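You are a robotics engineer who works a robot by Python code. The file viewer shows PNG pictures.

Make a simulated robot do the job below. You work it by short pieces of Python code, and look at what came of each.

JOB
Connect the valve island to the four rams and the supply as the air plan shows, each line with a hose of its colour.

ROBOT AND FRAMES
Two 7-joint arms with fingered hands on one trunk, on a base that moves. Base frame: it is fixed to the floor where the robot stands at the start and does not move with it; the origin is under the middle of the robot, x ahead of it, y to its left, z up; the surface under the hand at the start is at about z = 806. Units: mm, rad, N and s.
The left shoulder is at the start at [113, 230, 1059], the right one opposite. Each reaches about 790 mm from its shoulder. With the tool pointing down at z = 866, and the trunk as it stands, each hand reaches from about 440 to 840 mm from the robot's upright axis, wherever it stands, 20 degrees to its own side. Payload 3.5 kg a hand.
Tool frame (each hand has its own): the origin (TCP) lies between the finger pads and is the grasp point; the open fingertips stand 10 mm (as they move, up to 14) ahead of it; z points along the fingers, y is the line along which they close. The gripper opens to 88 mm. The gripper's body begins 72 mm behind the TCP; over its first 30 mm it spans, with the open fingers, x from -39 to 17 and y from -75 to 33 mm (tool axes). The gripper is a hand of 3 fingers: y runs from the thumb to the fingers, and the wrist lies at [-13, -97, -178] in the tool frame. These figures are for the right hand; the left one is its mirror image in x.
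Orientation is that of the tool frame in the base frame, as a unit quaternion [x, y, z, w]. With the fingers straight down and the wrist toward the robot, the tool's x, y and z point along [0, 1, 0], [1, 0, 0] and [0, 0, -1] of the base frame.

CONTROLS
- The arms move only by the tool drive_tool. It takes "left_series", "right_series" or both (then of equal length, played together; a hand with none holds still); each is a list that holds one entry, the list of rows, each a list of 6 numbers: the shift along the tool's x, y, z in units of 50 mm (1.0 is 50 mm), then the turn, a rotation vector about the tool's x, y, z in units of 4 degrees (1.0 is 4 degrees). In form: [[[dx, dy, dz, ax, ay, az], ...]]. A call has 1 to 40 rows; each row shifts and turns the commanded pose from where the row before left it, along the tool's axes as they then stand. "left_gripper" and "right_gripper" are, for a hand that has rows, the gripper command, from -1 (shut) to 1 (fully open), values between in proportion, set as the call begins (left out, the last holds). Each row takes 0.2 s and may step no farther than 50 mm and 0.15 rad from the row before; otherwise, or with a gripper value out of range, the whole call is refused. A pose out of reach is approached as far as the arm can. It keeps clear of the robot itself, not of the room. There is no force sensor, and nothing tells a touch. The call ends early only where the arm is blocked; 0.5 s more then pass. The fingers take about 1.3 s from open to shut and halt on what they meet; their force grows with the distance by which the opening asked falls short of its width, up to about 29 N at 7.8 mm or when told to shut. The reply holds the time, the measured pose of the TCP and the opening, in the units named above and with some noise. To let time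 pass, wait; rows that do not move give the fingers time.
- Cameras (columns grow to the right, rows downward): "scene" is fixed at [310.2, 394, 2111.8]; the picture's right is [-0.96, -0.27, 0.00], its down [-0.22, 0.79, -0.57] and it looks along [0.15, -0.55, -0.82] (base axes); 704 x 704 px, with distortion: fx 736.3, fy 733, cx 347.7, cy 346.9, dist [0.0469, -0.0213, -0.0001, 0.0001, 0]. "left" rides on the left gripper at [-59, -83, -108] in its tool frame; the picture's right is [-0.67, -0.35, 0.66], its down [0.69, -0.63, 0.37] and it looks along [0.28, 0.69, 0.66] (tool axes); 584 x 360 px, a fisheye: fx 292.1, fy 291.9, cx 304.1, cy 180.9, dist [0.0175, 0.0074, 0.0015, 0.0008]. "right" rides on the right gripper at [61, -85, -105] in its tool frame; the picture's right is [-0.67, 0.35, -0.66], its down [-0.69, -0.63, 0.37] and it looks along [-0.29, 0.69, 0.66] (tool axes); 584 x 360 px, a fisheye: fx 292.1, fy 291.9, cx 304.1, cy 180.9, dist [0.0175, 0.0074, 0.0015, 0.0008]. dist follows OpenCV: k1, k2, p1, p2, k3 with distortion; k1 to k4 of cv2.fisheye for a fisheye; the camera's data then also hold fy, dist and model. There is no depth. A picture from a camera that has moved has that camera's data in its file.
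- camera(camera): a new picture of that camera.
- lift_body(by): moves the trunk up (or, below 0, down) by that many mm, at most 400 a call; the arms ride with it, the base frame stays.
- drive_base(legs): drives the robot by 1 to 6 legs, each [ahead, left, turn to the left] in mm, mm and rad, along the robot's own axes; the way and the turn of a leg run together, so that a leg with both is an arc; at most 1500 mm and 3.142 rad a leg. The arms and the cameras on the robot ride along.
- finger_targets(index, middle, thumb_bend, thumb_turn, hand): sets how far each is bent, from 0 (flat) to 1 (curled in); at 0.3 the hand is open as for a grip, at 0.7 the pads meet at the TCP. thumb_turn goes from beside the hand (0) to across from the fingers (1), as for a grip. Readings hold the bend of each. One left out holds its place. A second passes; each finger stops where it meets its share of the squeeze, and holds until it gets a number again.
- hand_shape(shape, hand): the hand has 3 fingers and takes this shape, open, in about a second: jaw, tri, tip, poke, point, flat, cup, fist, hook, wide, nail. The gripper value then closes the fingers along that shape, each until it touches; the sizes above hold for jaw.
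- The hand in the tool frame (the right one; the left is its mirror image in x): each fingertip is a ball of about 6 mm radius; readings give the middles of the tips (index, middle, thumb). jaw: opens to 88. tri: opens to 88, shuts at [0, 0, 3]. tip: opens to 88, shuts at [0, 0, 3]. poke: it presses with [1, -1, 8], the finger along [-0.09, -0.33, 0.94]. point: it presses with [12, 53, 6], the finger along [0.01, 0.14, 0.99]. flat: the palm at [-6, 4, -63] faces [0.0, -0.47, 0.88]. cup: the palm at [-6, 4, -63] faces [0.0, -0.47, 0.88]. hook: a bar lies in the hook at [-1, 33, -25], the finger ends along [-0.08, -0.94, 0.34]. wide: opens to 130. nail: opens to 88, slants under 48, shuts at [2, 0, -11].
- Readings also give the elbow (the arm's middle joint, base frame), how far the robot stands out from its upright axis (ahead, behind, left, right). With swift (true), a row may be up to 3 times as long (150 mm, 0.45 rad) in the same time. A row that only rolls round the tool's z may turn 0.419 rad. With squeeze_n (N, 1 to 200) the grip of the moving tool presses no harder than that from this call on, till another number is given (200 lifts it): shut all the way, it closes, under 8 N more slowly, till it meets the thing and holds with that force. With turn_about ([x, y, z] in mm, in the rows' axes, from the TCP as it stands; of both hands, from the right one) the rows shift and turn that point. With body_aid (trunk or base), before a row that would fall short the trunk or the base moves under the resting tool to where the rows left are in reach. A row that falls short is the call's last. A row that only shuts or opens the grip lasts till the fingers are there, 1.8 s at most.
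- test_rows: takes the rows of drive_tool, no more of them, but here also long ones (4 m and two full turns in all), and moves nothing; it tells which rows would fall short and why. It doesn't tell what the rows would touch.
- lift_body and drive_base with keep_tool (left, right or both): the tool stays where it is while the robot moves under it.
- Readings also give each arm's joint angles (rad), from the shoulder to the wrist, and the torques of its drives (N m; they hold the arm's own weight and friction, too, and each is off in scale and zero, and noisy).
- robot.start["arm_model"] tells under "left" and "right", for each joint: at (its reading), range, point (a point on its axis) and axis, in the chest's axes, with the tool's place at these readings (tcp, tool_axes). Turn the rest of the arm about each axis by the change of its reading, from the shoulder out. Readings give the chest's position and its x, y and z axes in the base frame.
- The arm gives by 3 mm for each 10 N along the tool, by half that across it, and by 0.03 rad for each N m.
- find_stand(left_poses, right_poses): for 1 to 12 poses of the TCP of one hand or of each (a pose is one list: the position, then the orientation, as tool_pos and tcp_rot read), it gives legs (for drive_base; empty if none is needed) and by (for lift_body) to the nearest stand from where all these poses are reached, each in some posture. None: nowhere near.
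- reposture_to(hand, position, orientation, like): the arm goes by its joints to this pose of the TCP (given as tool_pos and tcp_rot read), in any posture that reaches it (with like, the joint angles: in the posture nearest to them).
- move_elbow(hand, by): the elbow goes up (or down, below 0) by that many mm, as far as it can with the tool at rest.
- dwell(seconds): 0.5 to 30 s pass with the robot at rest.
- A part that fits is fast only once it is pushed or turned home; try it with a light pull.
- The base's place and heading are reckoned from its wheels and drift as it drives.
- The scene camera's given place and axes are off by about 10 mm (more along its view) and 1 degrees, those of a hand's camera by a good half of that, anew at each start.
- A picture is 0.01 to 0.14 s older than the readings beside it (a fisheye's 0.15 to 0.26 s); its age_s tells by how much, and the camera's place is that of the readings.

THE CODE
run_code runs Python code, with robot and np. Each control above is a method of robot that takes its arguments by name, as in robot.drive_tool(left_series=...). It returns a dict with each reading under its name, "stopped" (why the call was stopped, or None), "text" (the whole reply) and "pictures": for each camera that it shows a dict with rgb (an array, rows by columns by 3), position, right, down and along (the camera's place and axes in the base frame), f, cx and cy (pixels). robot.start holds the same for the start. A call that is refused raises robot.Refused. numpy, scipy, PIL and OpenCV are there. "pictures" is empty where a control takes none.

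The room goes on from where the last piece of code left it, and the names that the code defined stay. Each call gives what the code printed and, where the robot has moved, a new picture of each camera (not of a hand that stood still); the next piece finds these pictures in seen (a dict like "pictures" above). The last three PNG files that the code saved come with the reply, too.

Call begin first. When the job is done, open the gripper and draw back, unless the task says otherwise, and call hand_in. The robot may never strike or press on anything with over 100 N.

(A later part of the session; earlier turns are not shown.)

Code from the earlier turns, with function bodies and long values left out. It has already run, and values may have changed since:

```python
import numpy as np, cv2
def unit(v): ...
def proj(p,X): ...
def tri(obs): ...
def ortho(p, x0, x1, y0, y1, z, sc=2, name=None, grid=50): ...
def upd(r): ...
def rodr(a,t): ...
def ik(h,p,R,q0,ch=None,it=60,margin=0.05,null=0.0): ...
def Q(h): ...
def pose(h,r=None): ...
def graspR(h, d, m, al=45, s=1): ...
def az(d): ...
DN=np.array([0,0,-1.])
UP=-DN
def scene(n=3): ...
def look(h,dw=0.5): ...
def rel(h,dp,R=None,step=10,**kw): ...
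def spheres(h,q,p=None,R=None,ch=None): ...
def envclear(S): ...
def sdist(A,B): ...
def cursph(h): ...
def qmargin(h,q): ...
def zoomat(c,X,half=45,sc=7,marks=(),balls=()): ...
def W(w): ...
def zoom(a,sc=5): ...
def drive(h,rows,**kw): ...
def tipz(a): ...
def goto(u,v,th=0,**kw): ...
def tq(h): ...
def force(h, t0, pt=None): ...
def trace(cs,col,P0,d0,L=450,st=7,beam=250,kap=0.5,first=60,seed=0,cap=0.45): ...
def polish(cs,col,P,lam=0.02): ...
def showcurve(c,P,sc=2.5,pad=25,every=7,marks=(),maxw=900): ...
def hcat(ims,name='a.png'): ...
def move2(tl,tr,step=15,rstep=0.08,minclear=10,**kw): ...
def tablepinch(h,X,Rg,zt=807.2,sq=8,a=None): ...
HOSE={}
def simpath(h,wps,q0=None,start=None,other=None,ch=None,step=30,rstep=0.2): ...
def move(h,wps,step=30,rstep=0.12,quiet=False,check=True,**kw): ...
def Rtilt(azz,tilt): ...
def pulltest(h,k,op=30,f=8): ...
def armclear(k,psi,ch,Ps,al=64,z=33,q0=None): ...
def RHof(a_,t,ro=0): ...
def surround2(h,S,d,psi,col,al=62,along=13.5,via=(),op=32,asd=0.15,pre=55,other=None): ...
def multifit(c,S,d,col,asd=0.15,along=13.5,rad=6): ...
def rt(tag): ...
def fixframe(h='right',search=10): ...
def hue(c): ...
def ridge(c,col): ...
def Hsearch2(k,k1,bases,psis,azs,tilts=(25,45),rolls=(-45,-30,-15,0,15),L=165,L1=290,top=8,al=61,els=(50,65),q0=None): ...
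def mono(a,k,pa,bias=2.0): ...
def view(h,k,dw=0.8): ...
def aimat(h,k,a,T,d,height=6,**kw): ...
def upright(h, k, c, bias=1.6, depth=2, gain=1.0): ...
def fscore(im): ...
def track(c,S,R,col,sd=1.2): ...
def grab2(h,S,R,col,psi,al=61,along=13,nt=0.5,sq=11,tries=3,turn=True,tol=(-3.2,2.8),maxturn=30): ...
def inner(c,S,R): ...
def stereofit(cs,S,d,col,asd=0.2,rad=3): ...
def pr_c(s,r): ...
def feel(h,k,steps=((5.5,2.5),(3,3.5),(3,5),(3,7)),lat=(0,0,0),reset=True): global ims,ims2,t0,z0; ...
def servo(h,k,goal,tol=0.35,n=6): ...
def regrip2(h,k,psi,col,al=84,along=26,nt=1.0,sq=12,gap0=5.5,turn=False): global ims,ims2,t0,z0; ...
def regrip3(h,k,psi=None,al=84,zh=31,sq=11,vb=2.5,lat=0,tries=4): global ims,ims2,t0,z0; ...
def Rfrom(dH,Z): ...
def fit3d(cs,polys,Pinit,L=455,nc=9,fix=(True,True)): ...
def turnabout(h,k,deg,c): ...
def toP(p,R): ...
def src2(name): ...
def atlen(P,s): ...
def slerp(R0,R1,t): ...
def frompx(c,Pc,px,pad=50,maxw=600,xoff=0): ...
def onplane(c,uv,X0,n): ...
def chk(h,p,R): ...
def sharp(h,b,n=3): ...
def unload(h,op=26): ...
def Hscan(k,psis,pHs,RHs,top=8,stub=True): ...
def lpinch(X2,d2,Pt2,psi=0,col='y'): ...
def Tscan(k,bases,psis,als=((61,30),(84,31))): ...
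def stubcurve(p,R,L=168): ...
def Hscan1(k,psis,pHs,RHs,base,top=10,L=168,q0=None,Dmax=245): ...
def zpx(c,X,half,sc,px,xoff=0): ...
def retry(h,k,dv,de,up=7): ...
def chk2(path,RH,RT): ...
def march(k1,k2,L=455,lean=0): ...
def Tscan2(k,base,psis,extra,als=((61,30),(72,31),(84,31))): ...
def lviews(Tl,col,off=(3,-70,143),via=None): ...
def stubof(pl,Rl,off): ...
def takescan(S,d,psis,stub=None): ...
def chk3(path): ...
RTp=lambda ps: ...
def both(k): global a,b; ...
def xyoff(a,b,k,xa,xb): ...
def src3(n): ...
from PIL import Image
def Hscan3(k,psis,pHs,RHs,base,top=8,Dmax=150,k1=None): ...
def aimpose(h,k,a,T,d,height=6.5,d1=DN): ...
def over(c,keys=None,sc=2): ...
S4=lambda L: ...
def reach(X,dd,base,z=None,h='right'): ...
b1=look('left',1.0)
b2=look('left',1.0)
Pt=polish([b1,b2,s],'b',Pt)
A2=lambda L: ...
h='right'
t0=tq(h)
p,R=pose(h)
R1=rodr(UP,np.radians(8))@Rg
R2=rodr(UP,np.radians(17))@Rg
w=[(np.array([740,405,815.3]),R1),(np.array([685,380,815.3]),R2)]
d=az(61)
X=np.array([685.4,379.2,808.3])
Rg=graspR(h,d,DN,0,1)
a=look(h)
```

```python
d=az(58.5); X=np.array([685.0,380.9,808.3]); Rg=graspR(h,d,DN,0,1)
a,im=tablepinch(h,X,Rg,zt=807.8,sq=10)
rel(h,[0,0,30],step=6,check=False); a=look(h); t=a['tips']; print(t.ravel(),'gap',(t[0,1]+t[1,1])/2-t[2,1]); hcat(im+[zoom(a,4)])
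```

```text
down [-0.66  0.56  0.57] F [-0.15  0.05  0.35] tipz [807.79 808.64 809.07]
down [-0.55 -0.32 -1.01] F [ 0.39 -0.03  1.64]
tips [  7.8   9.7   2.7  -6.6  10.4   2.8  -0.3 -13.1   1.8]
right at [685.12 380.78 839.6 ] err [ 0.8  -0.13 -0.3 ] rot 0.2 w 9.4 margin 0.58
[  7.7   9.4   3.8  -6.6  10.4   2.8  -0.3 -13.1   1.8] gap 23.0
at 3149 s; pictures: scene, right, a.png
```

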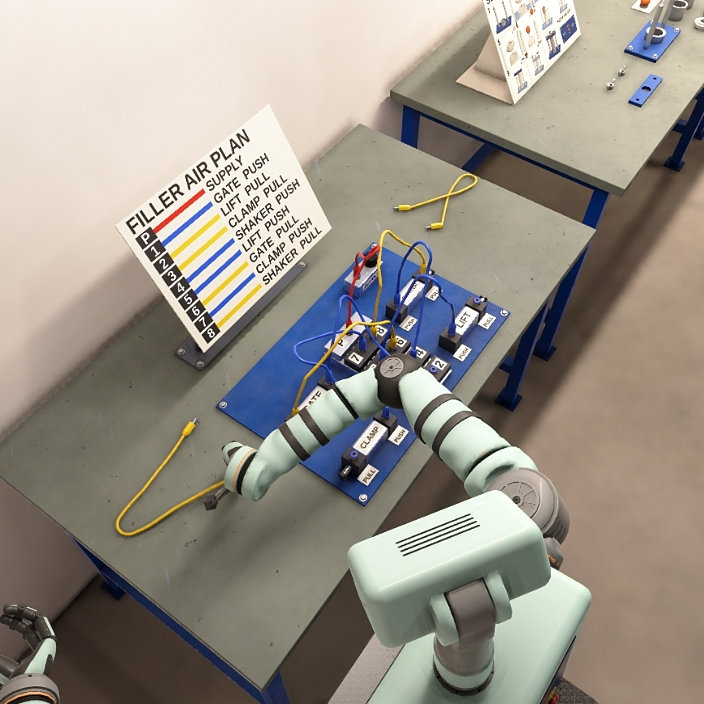

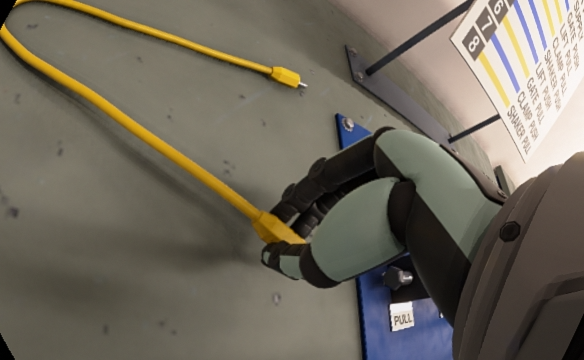

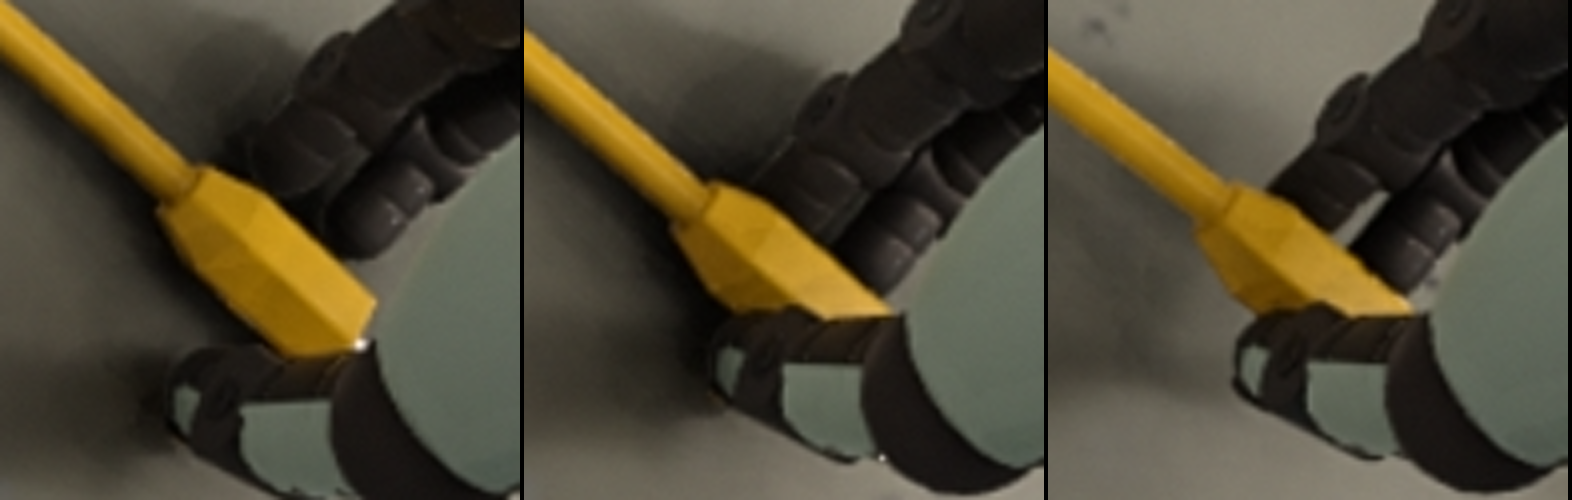

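```python
w=[(np.array([685,400,930.]),Rtilt(65,18)),(np.array([675,420,1050.]),Rtilt(75,32)),(np.array([655,430,1170.]),Rtilt(88,40)),(np.array([640,430,1262.]),Rtilt(95,42))]
print(simpath(h,w))
move(h,w,step=10,rstep=0.05); a=look(h); t=a['tips']; print('gap',(t[0,1]+t[1,1])/2-t[2,1])
goto(90,440,keep_tool='right'); upd(robot.dwell(seconds=1.5)); a=look(h); t=a['tips']; print('gap',(t[0,1]+t[1,1])/2-t[2,1])
b=look('left'); s=scene(2); Image.fromarray(cv2.resize(b['rgb'],None,fx=2,fy=2,interpolation=cv2.INTER_CUBIC)).save('b.png'); print(pose('left')[0],pose('right')[0])
```

```text
{'err': 0.0, 'margin': 0.54, 'env': 67.98, 'other': 298.53, 'hose': 89.25, 'q': array([ 1.62,  1.14, -0.71,  1.73,  2.05, -1.42,  1.62])}
right at [ 640.62  430.42 1261.3 ] err [ 0.62  0.42 -0.7 ] rot 0.3 w 9.6 margin 0.77
gap 15.450000000000001
base (array([ 91.81, 443.62]), np.float64(0.03040619281940416)) None
gap 15.649999999999999
[ 613.43  726.27 1210.5 ] [ 641.65  433.99 1263.  ]
at 3166 s; pictures: scene, right, left, b.png
```

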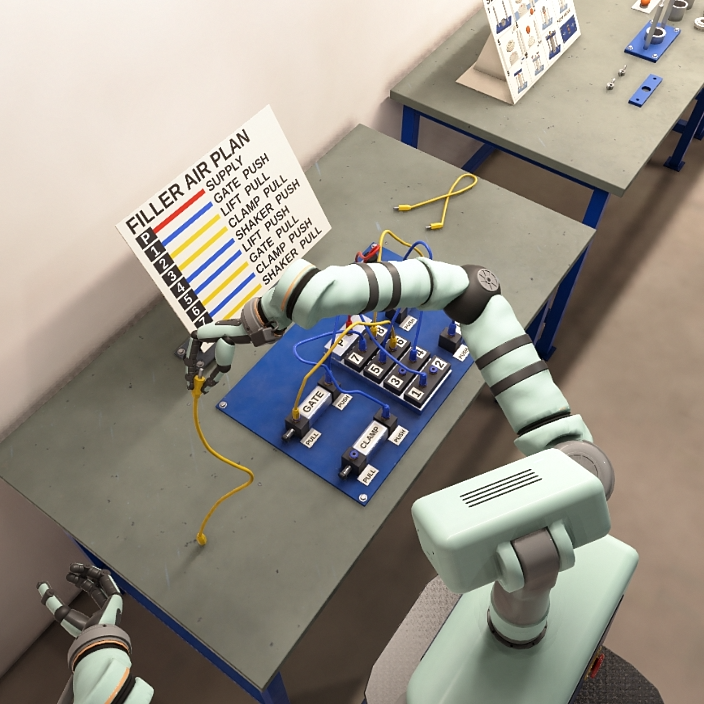

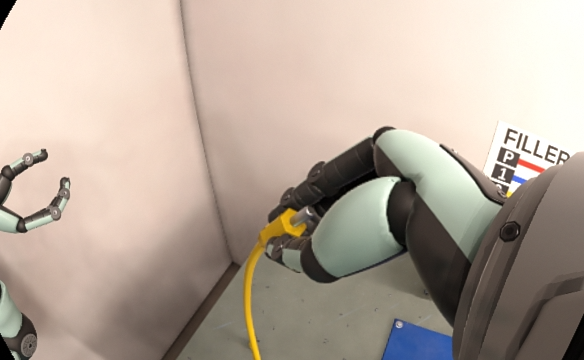

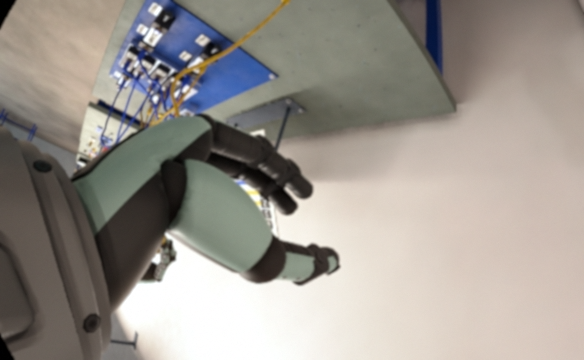

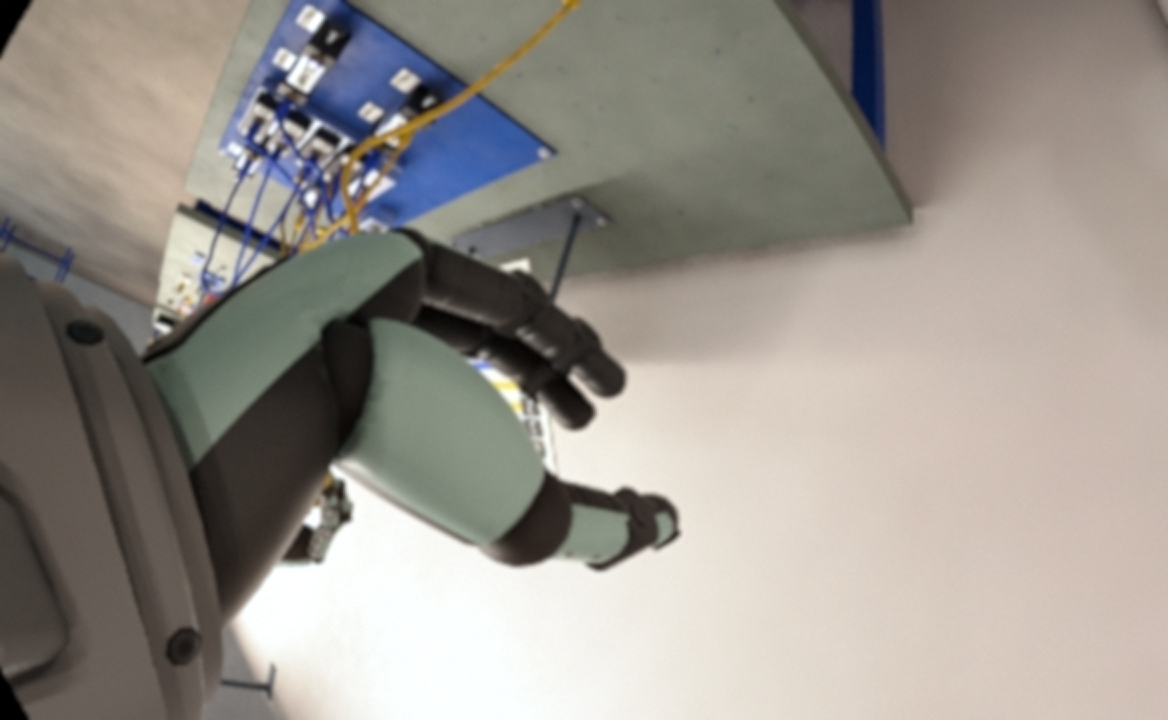

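```python
print(a['tips'].ravel())
Tl,e=tri([(b,(284,3)),(s,(201,535))]); print(Tl,e)
Va,e=tri([(b,(174,85)),(s,(253,477))]); print(Va,e)
d2=unit(Tl-Va); X2=Tl-168*d2; print(X2,d2,np.linalg.norm(Tl-Va))
for psi in (-15,0,15):
    Rl=graspR('left',d2,az(psi),0,1); q,e,er=ik('left',X2,Rl,Q('left'),it=100,null=0.2); S_=spheres('left',q,X2,Rl)
    print(psi,'e %.1f m %.2f other %.0f env %.0f'%(e,qmargin('left',q),sdist(S_,cursph('right')),envclear(S_).min()),q.round(2))
```

```text
[ 7.3  7.   3.5 -7.7  5.9  2.   0.1 -9.2  2.1]
[660.1  511.51 850.26] [0.11 0.16 0.16 0.13]
[ 582.33  431.15 1045.38] [-0.5  -0.57 -0.62 -0.51]
[602.   451.48 996.02] [ 0.35  0.36 -0.87] 224.89513522419622
-15 e 0.0 m 0.43 other 240 env 116 [ 0.52  0.51 -0.56  2.08  0.84 -0.64 -1.88]
0 e 0.0 m 0.43 other 242 env 90 [ 0.4   0.33 -0.57  2.08  0.27 -0.58 -1.63]
15 e 0.0 m 0.48 other 244 env 87 [ 0.27  0.08 -0.57  2.   -0.34 -0.46 -1.42]
at 3166 s; pictures: none, as the robot has not moved
```

```python
b1,b2,s=lviews(Tl,'y',off=tuple(X2-Tl))
Image.fromarray(np.vstack([cv2.resize(x['rgb'],None,fx=1.7,fy=1.7,interpolation=cv2.INTER_CUBIC) for x in (b1,b2)])).save('b.png')
for x in (b1,b2): print(proj(x,np.array([Tl,X2,Va]))*1.7)
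Pt=trace([b1,b2,s],'y',Tl,unit(Va-Tl+[0,0,60]),L=205); Pt=Pt[0] if isinstance(Pt,tuple) else Pt
Pt=polish([b1,b2,s],'y',Pt); print(np.asarray(Pt)[::3].round(1))
X2,d2=atlen(Pt[::-1],168); print(X2,d2,np.linalg.norm(X2-Tl))
hcat([cv2.resize(x,(int(x.shape[1]*450/x.shape[0]),450)) for x in [showcurve(c_,Pt,marks=[X2]) for c_ in (b1,b2,s)]])
```

```text
{'err': 9.61, 'margin': 0.03, 'env': 139.35, 'other': 255.63, 'hose': 68.92, 'q': array([ 0.21, -0.01, -0.57,  2.4 ,  0.35, -1.58, -1.64])} left hand would fall short: row 12 (row 12: the arm would me
Traceback (most recent call last):
  File "code579", line 1, in <module>
    b1,b2,s=lviews(Tl,'y',off=tuple(X2-Tl))
            ~~~~~~^^^^^^^^^^^^^^^^^^^^^^^^^
  File "code431", line 6, in lviews
    try: move('left',wps,step=22,grip=W(40),squeeze_n=200)
         ~~~~^^^^^^^^^^^^^^^^^^^^^^^^^^^^^^^^^^^^^^^^^^^^^
Halt: test: left hand would fall short: row 12 (row 12: the arm would meet the robot's body; short by 16.0 mm and 0.0 rad; another posture of the arm reaches the last pose; with body_aid the robot looks for a place from which the rows are in reach)
left fingertips at the last pose, as now bent (base frame): [[561.0, -24.0, 955.0], [557.0, -33.0, 966.0], [570.0, 2.0, 992.0]]
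at 3166 s; pictures: scene
```

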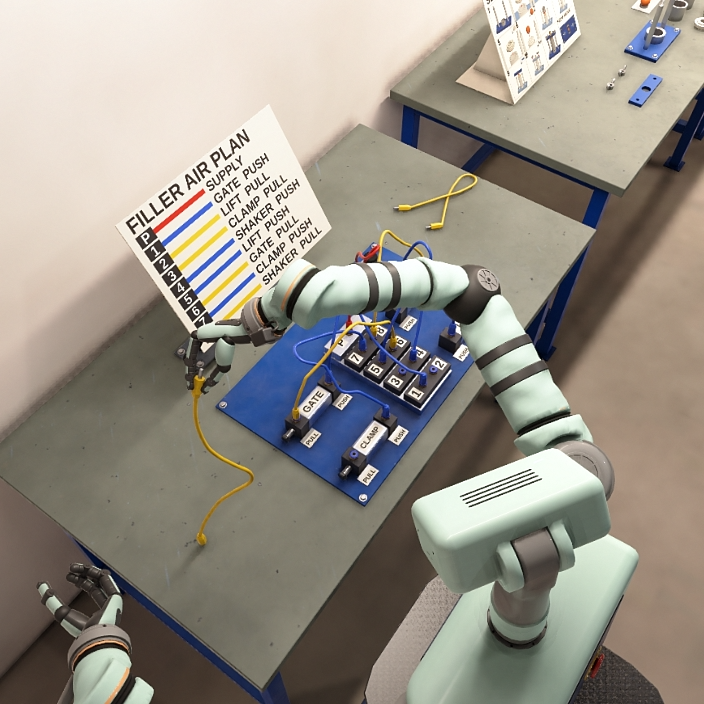

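```python
rel('right',[0,0,25],step=6); goto(20,440,keep_tool='right'); upd(robot.dwell(seconds=1.5))
b=look('left'); s=scene(2); a=look('right'); print(a['tips'].ravel(),pose('right')[0],'tmp' in HOSE)
Tl=Tl+[0,0,25]; Va=Va+[0,0,25]; X2=Tl-168*unit(Tl-Va); print(proj(s,np.array([Tl,Va])))
b1,b2,s=lviews(Tl,'y',off=tuple(X2-Tl))
Image.fromarray(np.vstack([cv2.resize(x['rgb'],None,fx=1.7,fy=1.7,interpolation=cv2.INTER_CUBIC) for x in (b1,b2)])).save('b.png')
for x in (b1,b2): print(proj(x,np.array([Tl,X2,Va]))*1.7)
```

```text
right at [ 642.47  432.91 1286.2 ] err [ 0.83 -1.08 -1.8 ] rot 0.0 w 4.2 margin 0.86
base (array([ 22.06, 436.46]), np.float64(-0.3133684842590901)) None
[ 7.3  7.   3.5 -7.7  5.9  2.  -0.1 -8.8  2.5] [ 641.61  434.94 1285.6 ] False
[[198.89 529.82]
 [250.72 469.49]]
{'err': 0.0, 'margin': 0.2, 'env': 139.89, 'other': 269.53, 'hose': 68.92, 'q': array([ 0.57,  0.24, -0.53,  2.23,  0.56, -1.59, -1.35])} every row is in reach
left fingertips at the last pose, as n
left at [ 527.21  477.26 1001.1 ] err [0.21 0.78 0.08] rot 0.2 w 37.6 margin 0.27
left at [538.94 415.6  991.  ] err [ 1.94 -0.88 -0.02] rot 0.3 w 37.6 margin 0.43
[[774.9  223.61]
 [576.46 462.65]
 [487.58 553.46]]
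[[881.7  219.95]
 [685.81 513.1 ]
 [576.3  630.69]]
at 3181 s; pictures: scene, right, left, b.png
```

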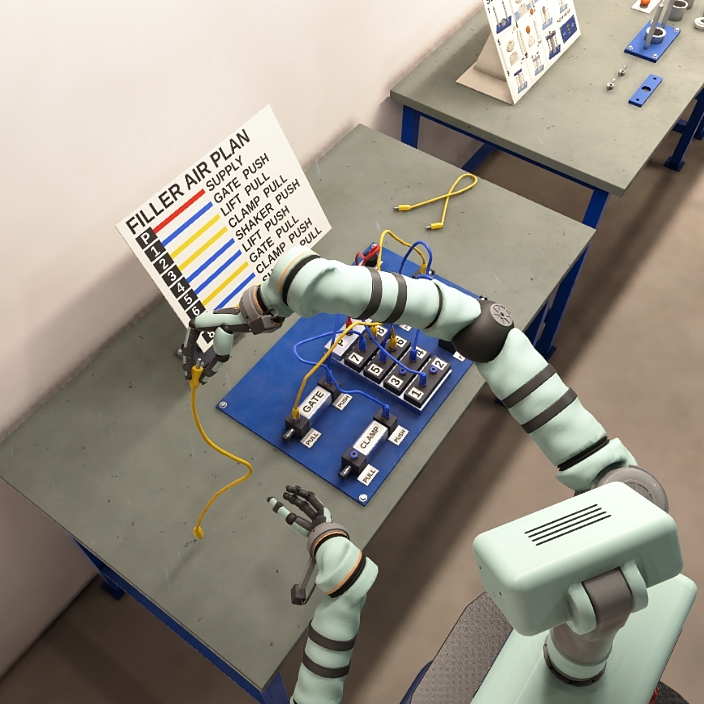

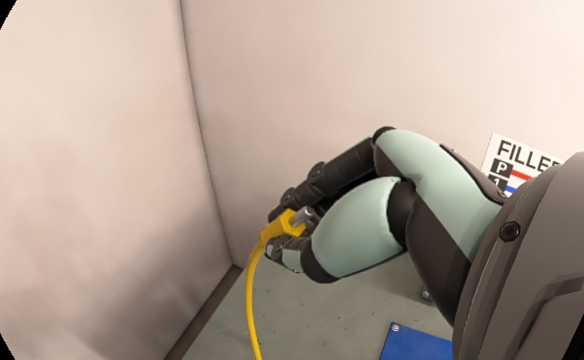

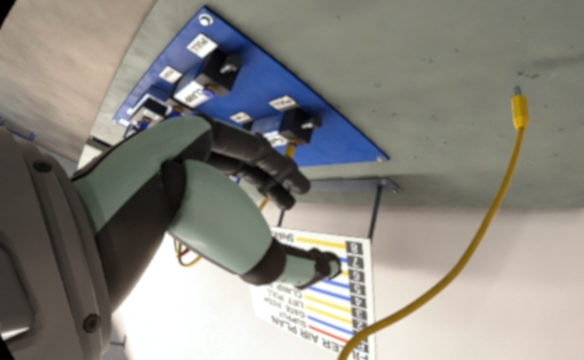

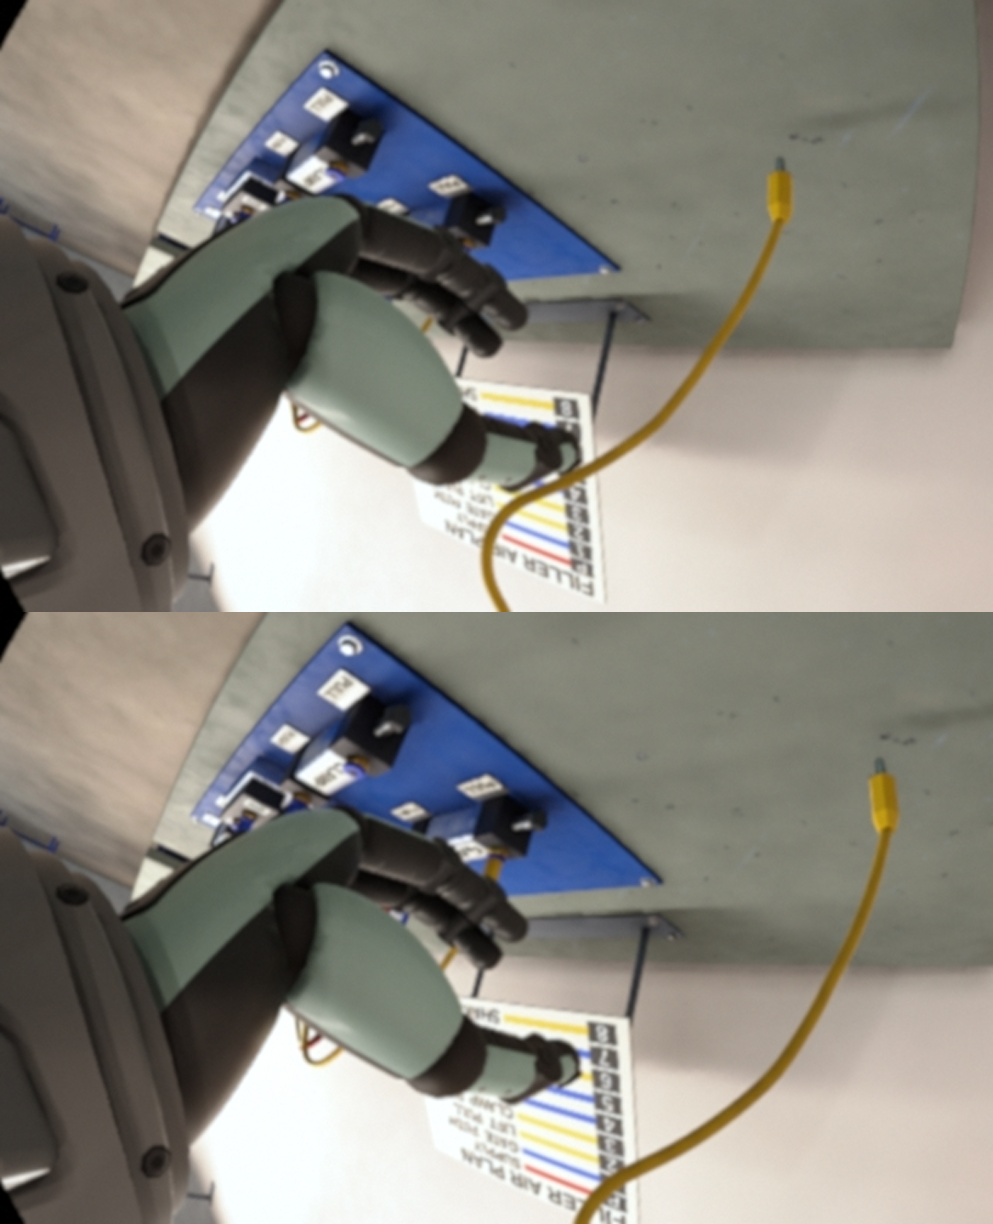

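```python
Tl,e=tri([(b1,np.array((780,221))/1.7-0.2),(b2,np.array((887,830-612))/1.7-0.2),(s,(199,528))]); print(Tl,e)
Pt=trace([b1,b2,s],'y',Tl,unit(np.array([-0.1,-0.12,1])),L=205); Pt=Pt[0] if isinstance(Pt,tuple) else Pt
Pt=polish([b1,b2,s],'y',Pt); print(np.asarray(Pt)[::2].round(1))
X2,d2=atlen(Pt[::-1],168); print(X2,d2,np.linalg.norm(X2-Tl))
hcat([cv2.resize(x,(int(x.shape[1]*450/x.shape[0]),450)) for x in [showcurve(c_,Pt,marks=[X2]) for c_ in (b1,b2,s)]])
```

```text
[662.75 513.12 872.52] [-0.42  0.48 -1.06 -0.01 -1.61  2.3 ]
[[ 664.   511.8  874.6]
 [ 662.   508.8  888.1]
 [ 659.7  505.4  901.5]
 [ 656.7  501.7  914.6]
 [ 653.4  497.6  927.6]
 [ 649.6  493.1  940.2]
 [ 645.3  488.6  952.7]
 [ 640.8  484.5  965.3]
 [ 636.4  479.9  977.8]
 [ 631.1  475.4  990. ]
 [ 625.3  469.5 1001.3]
 [ 618.3  462.9 1011.5]
 [ 611.1  455.8 1021.2]
 [ 603.2  448.5 1030.1]
 [ 595.4  440.6 1038.7]]
[ 611.01  455.77 1021.24] [ 0.54  0.52 -0.67] 167.58777593086046
at 3181 s; pictures: a.png
```

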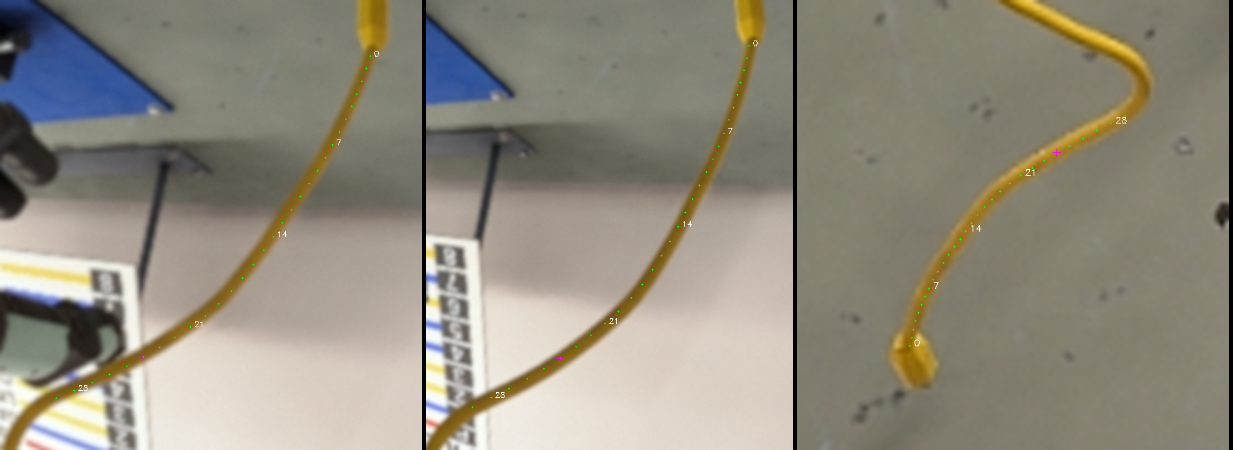

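```python
for psi in (-45,-30,-15):
    Rl=graspR('left',d2,az(psi),0,1); print(psi,simpath('left',[(X2-Rl[:,2]*70,Rl),(X2,Rl)]))
psiL=-35; Rl=graspR('left',d2,az(psiL),0,1)
move('left',[(np.array([530,470,1000.]),slerp(pose('left')[1],Rl,0.6)),(X2-Rl[:,2]*65,Rl)],step=15,rstep=0.08)
b3=look('left',0.8); Pt2=polish([b1,b2,b3],'y',Pt); X2b,d2b=atlen(Pt2[::-1],168); print(X2b,d2b)
im=lpinch(X2b,unit(d2+d2b),Pt2,psiL,'y'); c=look('left'); Image.fromarray(zoomat(c,X2b,60,7,marks=list(Pt2[18:29]))).save('a.png')
```

```text
-45 {'err': 0.0, 'margin': 0.4, 'env': 136.66, 'other': 209.82, 'hose': 228.52, 'q': array([ 0.98,  0.66, -0.57,  1.64,  1.82, -1.07, -2.53])}
-30 {'err': 0.02, 'margin': 0.39, 'env': 137.6, 'other': 226.5, 'hose': 230.58, 'q': array([ 1.07,  0.85, -0.89,  1.74,  1.64, -0.53, -2.51])}
-15 {'err': 0.0, 'margin': 0.39, 'env': 133.66, 'other': 231.42, 'hose': 228.1, 'q': array([ 1.08,  0.88, -1.03,  1.81,  0.79, -0.25, -1.81])}
left at [ 561.59  501.61 1012.5 ] err [-0.79  3.19 -2.34] rot 0.4 w 37.7 margin 0.47
[ 606.52  458.13 1020.94] [ 0.52  0.54 -0.67]
left at [ 579.27  480.64 1017.7 ] err [ 0.85 -1.91  0.54] rot 0.1 w 37.7 margin 0.56
left at [ 605.08  459.59 1021.1 ] err [-1.49  0.03  0.79] rot 0.3 w 29.1 margin 0.52
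[[-22.4   1.    2.3]
 [-15.5   0.4   2.4]
 [ -8.5  -0.    2.4]
 [ -1.6  -0.2   2.4]
 [  5.5  -0.2   2.4]
 [ 12.7   0.2   2.8]]
at 3190 s; pictures: scene, left, a.png
```

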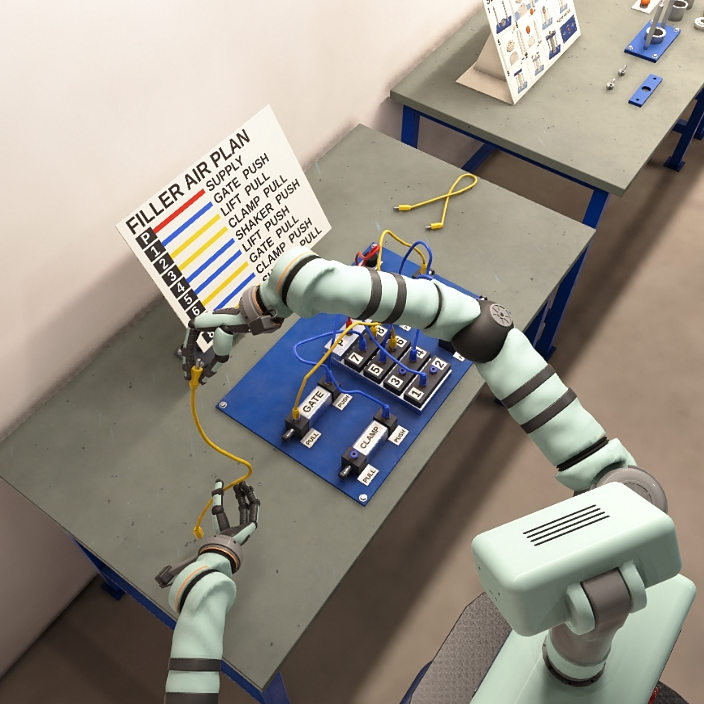

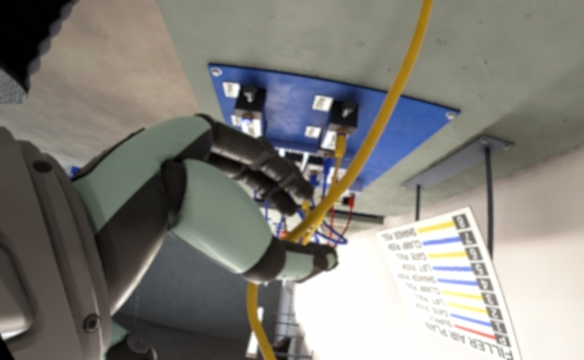

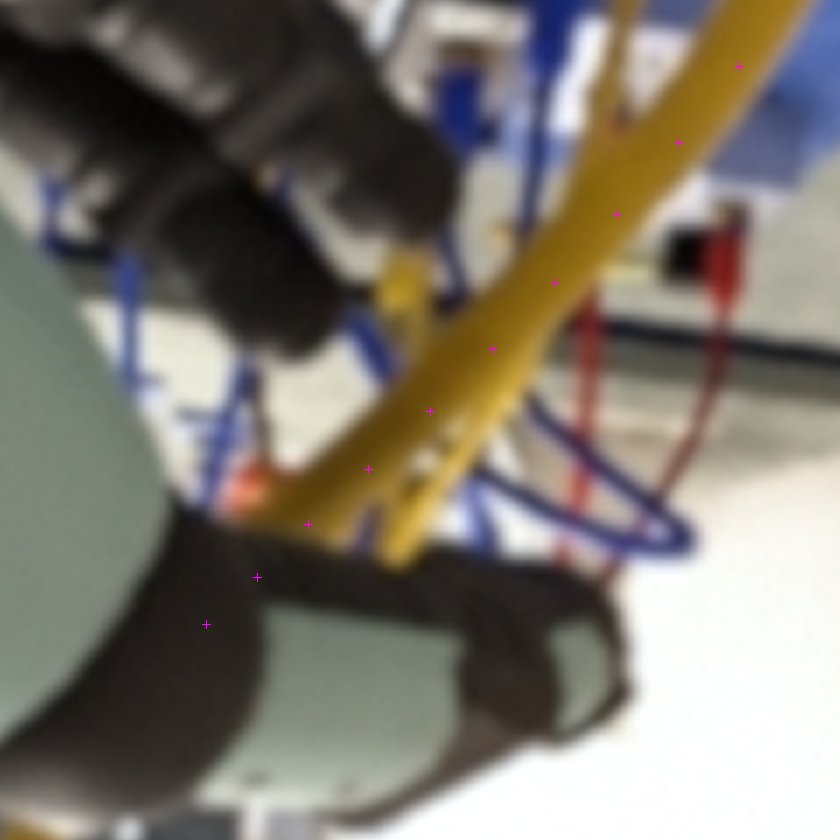

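```python
drive('left',[[0]*6],grip=-1,squeeze_n=8); c=look('left',0.8); t=c['tips']; print(t.ravel(),'gap',(t[0,1]+t[1,1])/2-t[2,1]); a=look('right'); print(a['tips'].ravel())
Image.fromarray(zoom(c,5)).save('a.png')
pl,Rl=pose('left'); pr,Rr=pose('right'); print(pl,pr,Q('left'),Rl)
```

```text
[ -8.6   4.5   4.2   7.4   4.3   4.3  -1.4 -10.6   3.4] gap 15.0
[ 7.3  7.   3.5 -7.7  5.9  2.  -0.1 -8.8  2.5]
[ 604.79  459.81 1021.2 ] [ 641.66  434.53 1285.5 ] [ 1.01  0.82 -0.78  1.77  1.67 -0.71 -2.48] [[-0.53 -0.38  0.75]
 [-0.53 -0.55 -0.65]
 [ 0.66 -0.74  0.09]]
at 3194 s; pictures: scene, left, a.png
```

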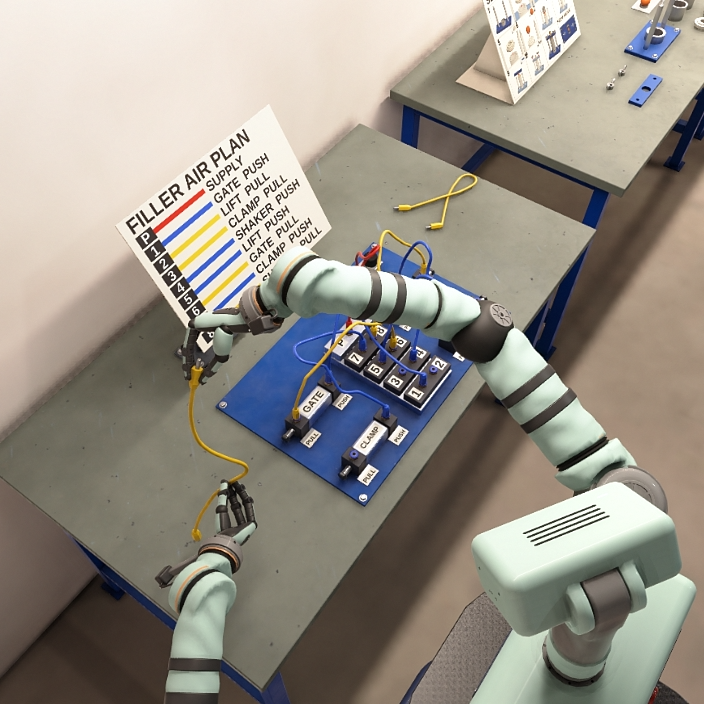

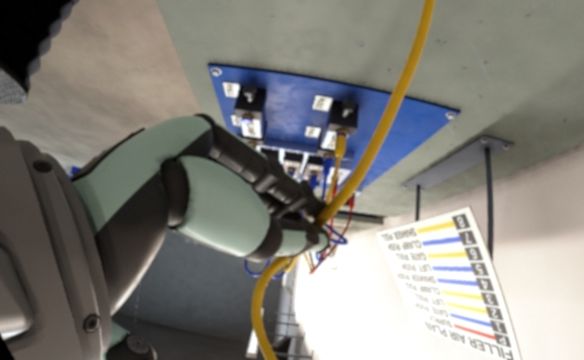

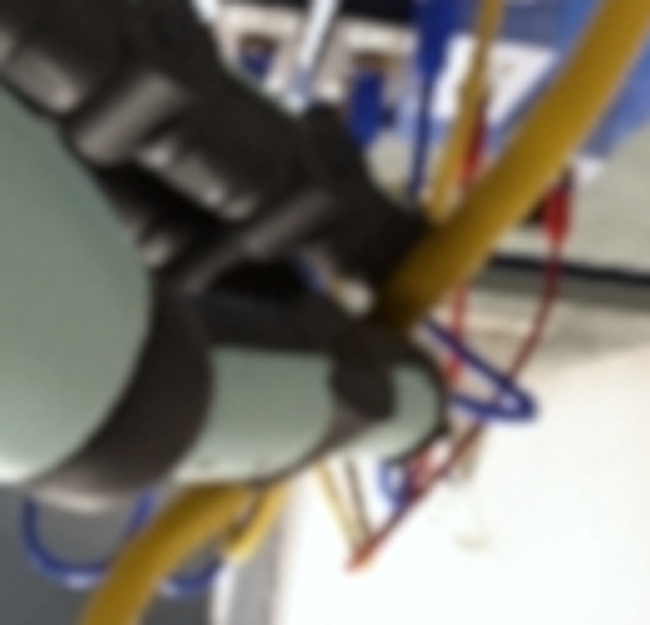

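```python
for pH,pT,RT in [(pl+[-15,15,75],pl+[140,60,140],Rtilt(95,10)),(pl+[-15,15,75],pl+[150,20,130],Rtilt(110,10)),(pl+[-15,15,75],pl+[120,70,150],Rtilt(90,20))]:
    chk3([(pH,Rl,pT,RT)])
```

```text
[ 589.79  474.81 1096.2 ] [ 745.  520. 1161.] e 0 51 m 0.65 0.45 other 118 (279, '6') (267, '6') D 180 stub 138
[ 589.79  474.81 1096.2 ] [ 755.  480. 1151.] e 0 53 m 0.65 0.45 other 122 (279, '6') (230, '6') D 179 stub 139
[ 589.79  474.81 1096.2 ] [ 725.  530. 1171.] e 0 27 m 0.65 0.45 other 108 (279, '6') (271, '6') D 171 stub 132
at 3194 s; pictures: none, as the robot has not moved
```

```python
pH=np.array([545,450,1100.]); pT=np.array([680,485,1175.]); RT=Rtilt(95,15)
chk3([(np.array([580,455,1065.]),Rl,(660,455,1260),Rtilt(95,32)),(pH,Rl,pT,RT)])
print(simpath('left',[(pH,Rl)]))
```

```text
[ 580.  455. 1065.] [ 660.  455. 1260.] e 0 0 m 0.62 0.90 other 166 (253, '6') (249, '6') D 225 stub 190
[ 545.  450. 1100.] [ 680.  485. 1175.] e 0 0 m 0.47 0.73 other 102 (274, '6') (250, '6') D 166 stub 126
{'err': 0.0, 'margin': 0.47, 'env': 199.36, 'other': 163.53, 'hose': 245.46, 'q': array([ 1.11,  0.93, -0.74,  2.04,  1.53, -0.81, -2.03])}
at 3194 s; pictures: none, as the robot has not moved
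```

```python
move2((np.array([580,455,1065.]),Rl),(np.array([660,455,1260.]),Rtilt(95,32)),step=10,rstep=0.05)
move2((pH,Rl),(pT,RT),step=10,rstep=0.05)
c=look('left'); t=c['tips']; print('gap',(t[0,1]+t[1,1])/2-t[2,1]); a=look('right'); print(a['tips'].ravel()); s=scene(1); Image.fromarray(s['rgb'][300:650,80:430]).resize((875,875)).save('a.png')
drive('right',[[0]*6]*3,grip=W(40),squeeze_n=200)
rel('right',[0,-10,90],step=15); upd(robot.dwell(seconds=2.5))
c=look('left'); t=c['tips']; print('gap',(t[0,1]+t[1,1])/2-t[2,1])
```

```text
move2 clear 166 187 [0.38 0.46 0.5 ] [-0.15  0.98  1.5 ]
move2 clear 102 227 [ 0.72  0.31 -0.5 ] [-0.85  0.63 -2.8 ]
gap 15.45
[ 8.   6.   3.  -8.2  4.5  2.3  0.7 -8.5  1.8]
Traceback (most recent call last):
  File "code586", line 5, in <module>
    rel('right',[0,-10,90],step=15); upd(robot.dwell(seconds=2.5))
    ~~~^^^^^^^^^^^^^^^^^^^^^^^^^^^^
Halt: test: right hand would fall short: row 4 (row 4: the arm is stretched; short by 9.0 mm and 0.0 rad; the last pose is in reach with the trunk moved by 50.0 mm; with body_aid the robot looks for a place from which the rows are in reach)
right fingertips at the last pose, as now bent (base frame): [[732.0, -68.0, 1263.0], [728.0, -81.0, 1259.0], [679.0, -61.0, 1262.0]]
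at 3202 s; pictures: scene, right, left, a.png
```

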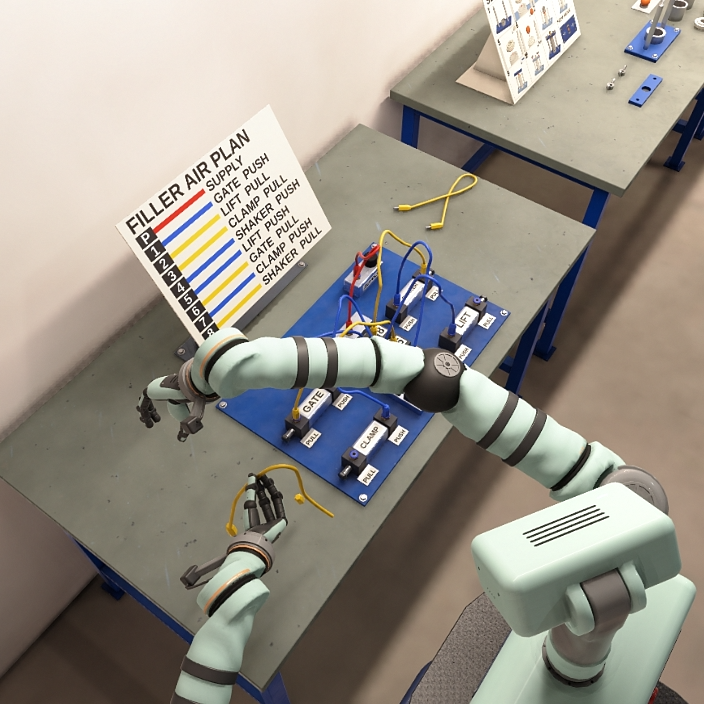

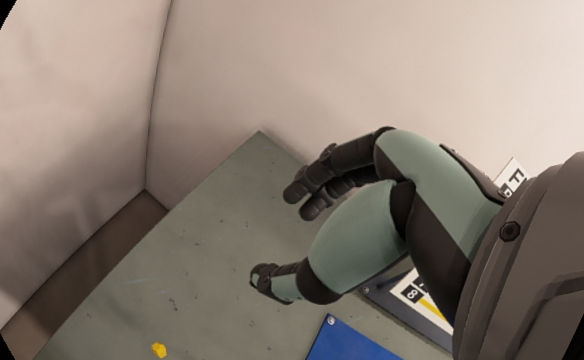

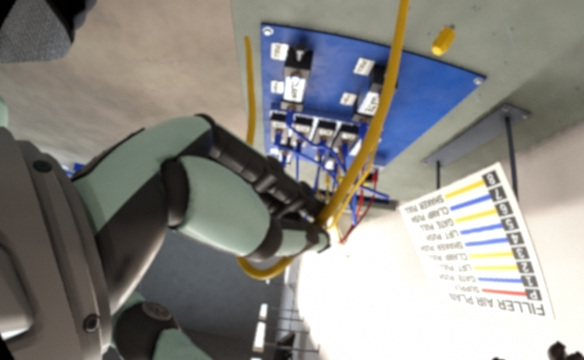

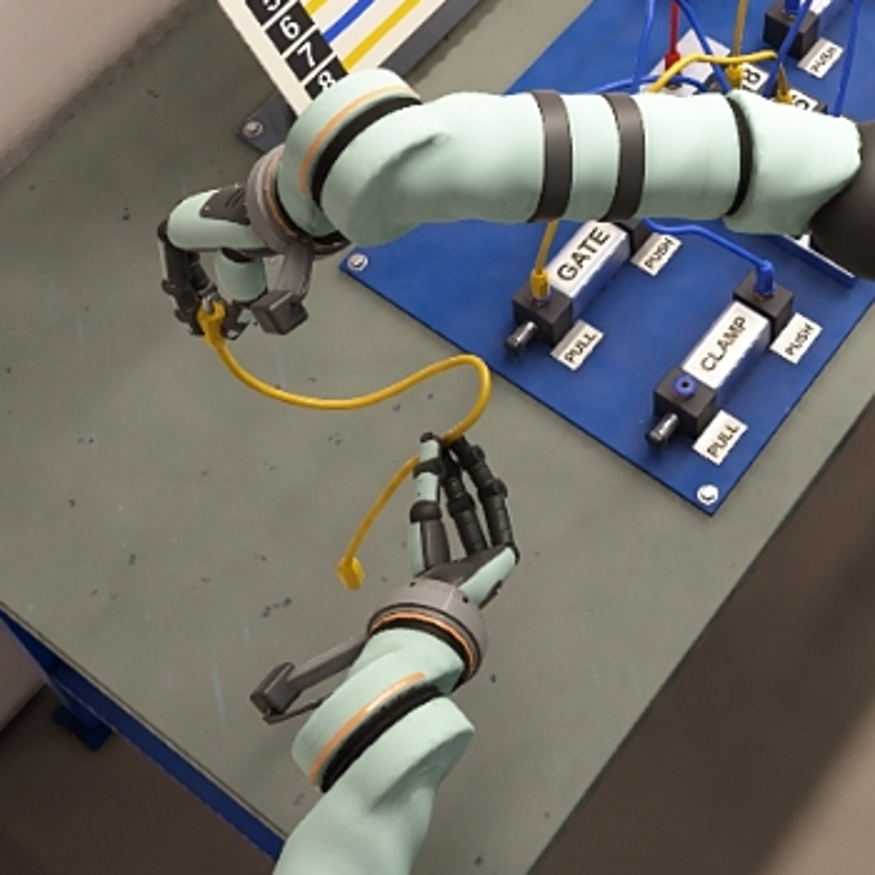

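```python
upd(robot.dwell(seconds=3))
c=look('left'); t=c['tips']; print('gap',(t[0,1]+t[1,1])/2-t[2,1]); s=scene(1); Image.fromarray(s['rgb'][300:650,80:430]).resize((875,875)).save('a.png')
Image.fromarray(cv2.resize(c['rgb'],None,fx=2,fy=2,interpolation=cv2.INTER_CUBIC)).save('b.png')
```

```text
gap 15.45
at 3210 s; pictures: scene, a.png, b.png
```

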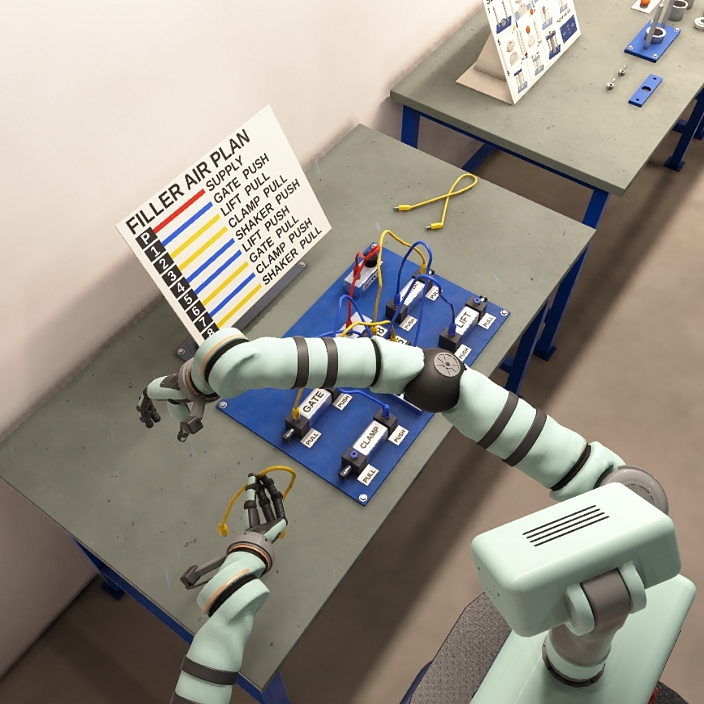

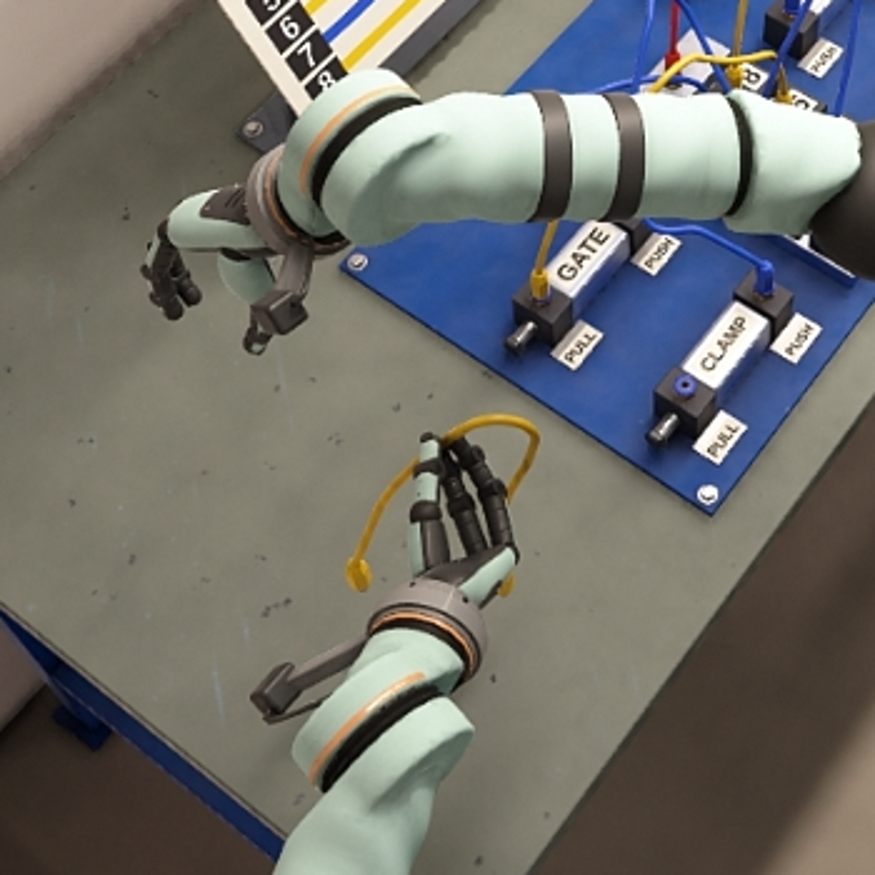

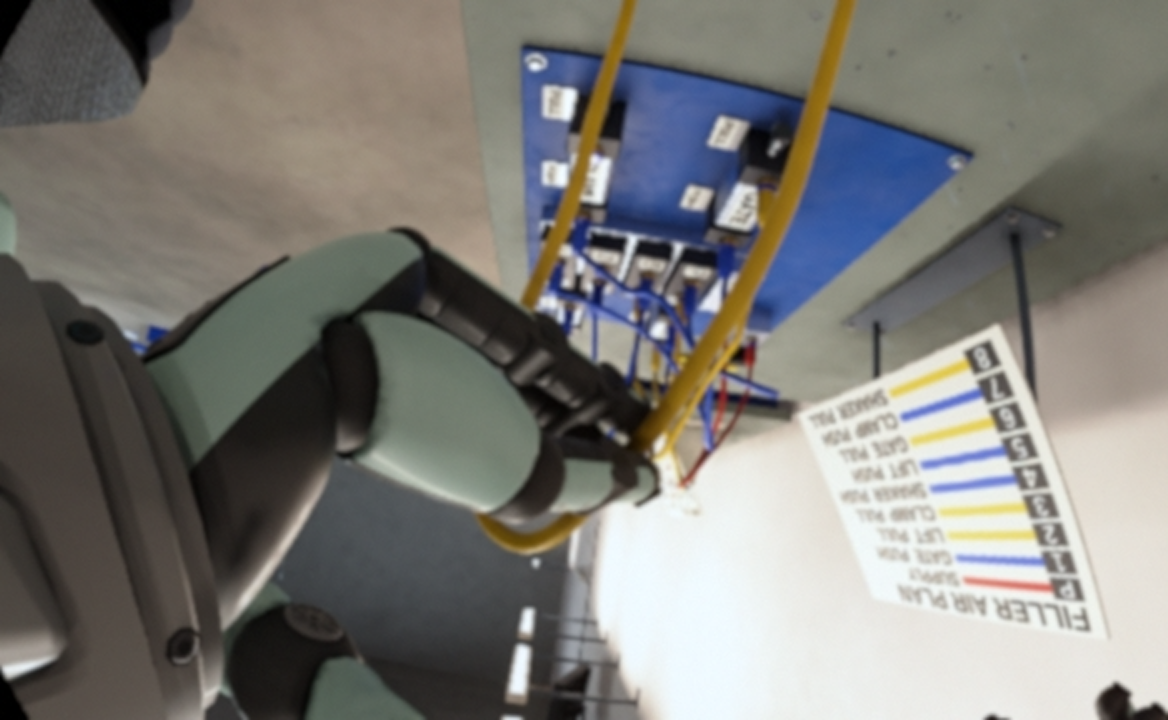

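```python
pr,Rr=pose('right'); pl,Rl=pose('left')
wr=[(np.array([665,400,1195.]),Rr),(np.array([600,270,1190.]),slerp(Rr,RTp(10),0.5))]
print(simpath('right',wr)); move('right',wr,step=18,rstep=0.09,grip=W(32))
RH_=RHof(148,30,0); pH=np.array([590,480,1195.])
wl=[(np.array([560,465,1160.]),slerp(Rl,RH_,0.35)),(np.array([580,475,1190.]),slerp(Rl,RH_,0.7)),(pH,RH_)]
print(simpath('left',wl)); move('left',wl,step=10,rstep=0.05)
wr=[(np.array([520,350,1030.]),RTp(10)),(np.array([515,450,960.]),RTp(10))]; print(simpath('right',wr)); move('right',wr,step=18,rstep=0.09)
upd(robot.dwell(seconds=2))
a=look('right'); b=look('left'); s=scene(2); t=b['tips']; print('gap',(t[0,1]+t[1,1])/2-t[2,1])
Image.fromarray(np.vstack([cv2.resize(x['rgb'],None,fx=2,fy=2,interpolation=cv2.INTER_CUBIC) for x in (a,b)])).save('b.png')
```

```text
{'err': 0.0, 'margin': 0.8, 'env': 220.04, 'other': 97.11, 'hose': 170.45, 'q': array([ 1.51,  1.08, -0.68,  1.53,  2.06, -1.53,  0.31])}
right at [ 598.43  270.74 1191.5 ] err [-1.57  0.74  1.5 ] rot 0.5 w 30.4 margin 0.78
{'err': 0.0, 'margin': 0.35, 'env': 277.56, 'other': 141.06, 'hose': 284.39, 'q': array([ 1.68,  0.73, -0.76,  1.17,  2.51, -1.76, -0.86])}
left at [ 589.98  481.09 1193.8 ] err [-0.02  1.09 -1.2 ] rot 0.0 w 0.0 margin 0.21
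{'err': 0.0, 'margin': 0.56, 'env': 164.7, 'other': 100.42, 'hose': 160.17, 'q': array([ 1.14,  0.68, -0.87,  1.87,  1.52, -1.23, -0.31])}
right at [516.82 450.59 959.6 ] err [ 1.82  0.59 -0.4 ] rot 0.4 w 30.4 margin 0.64
gap 14.75
at 3228 s; pictures: scene, right, left, b.png
```

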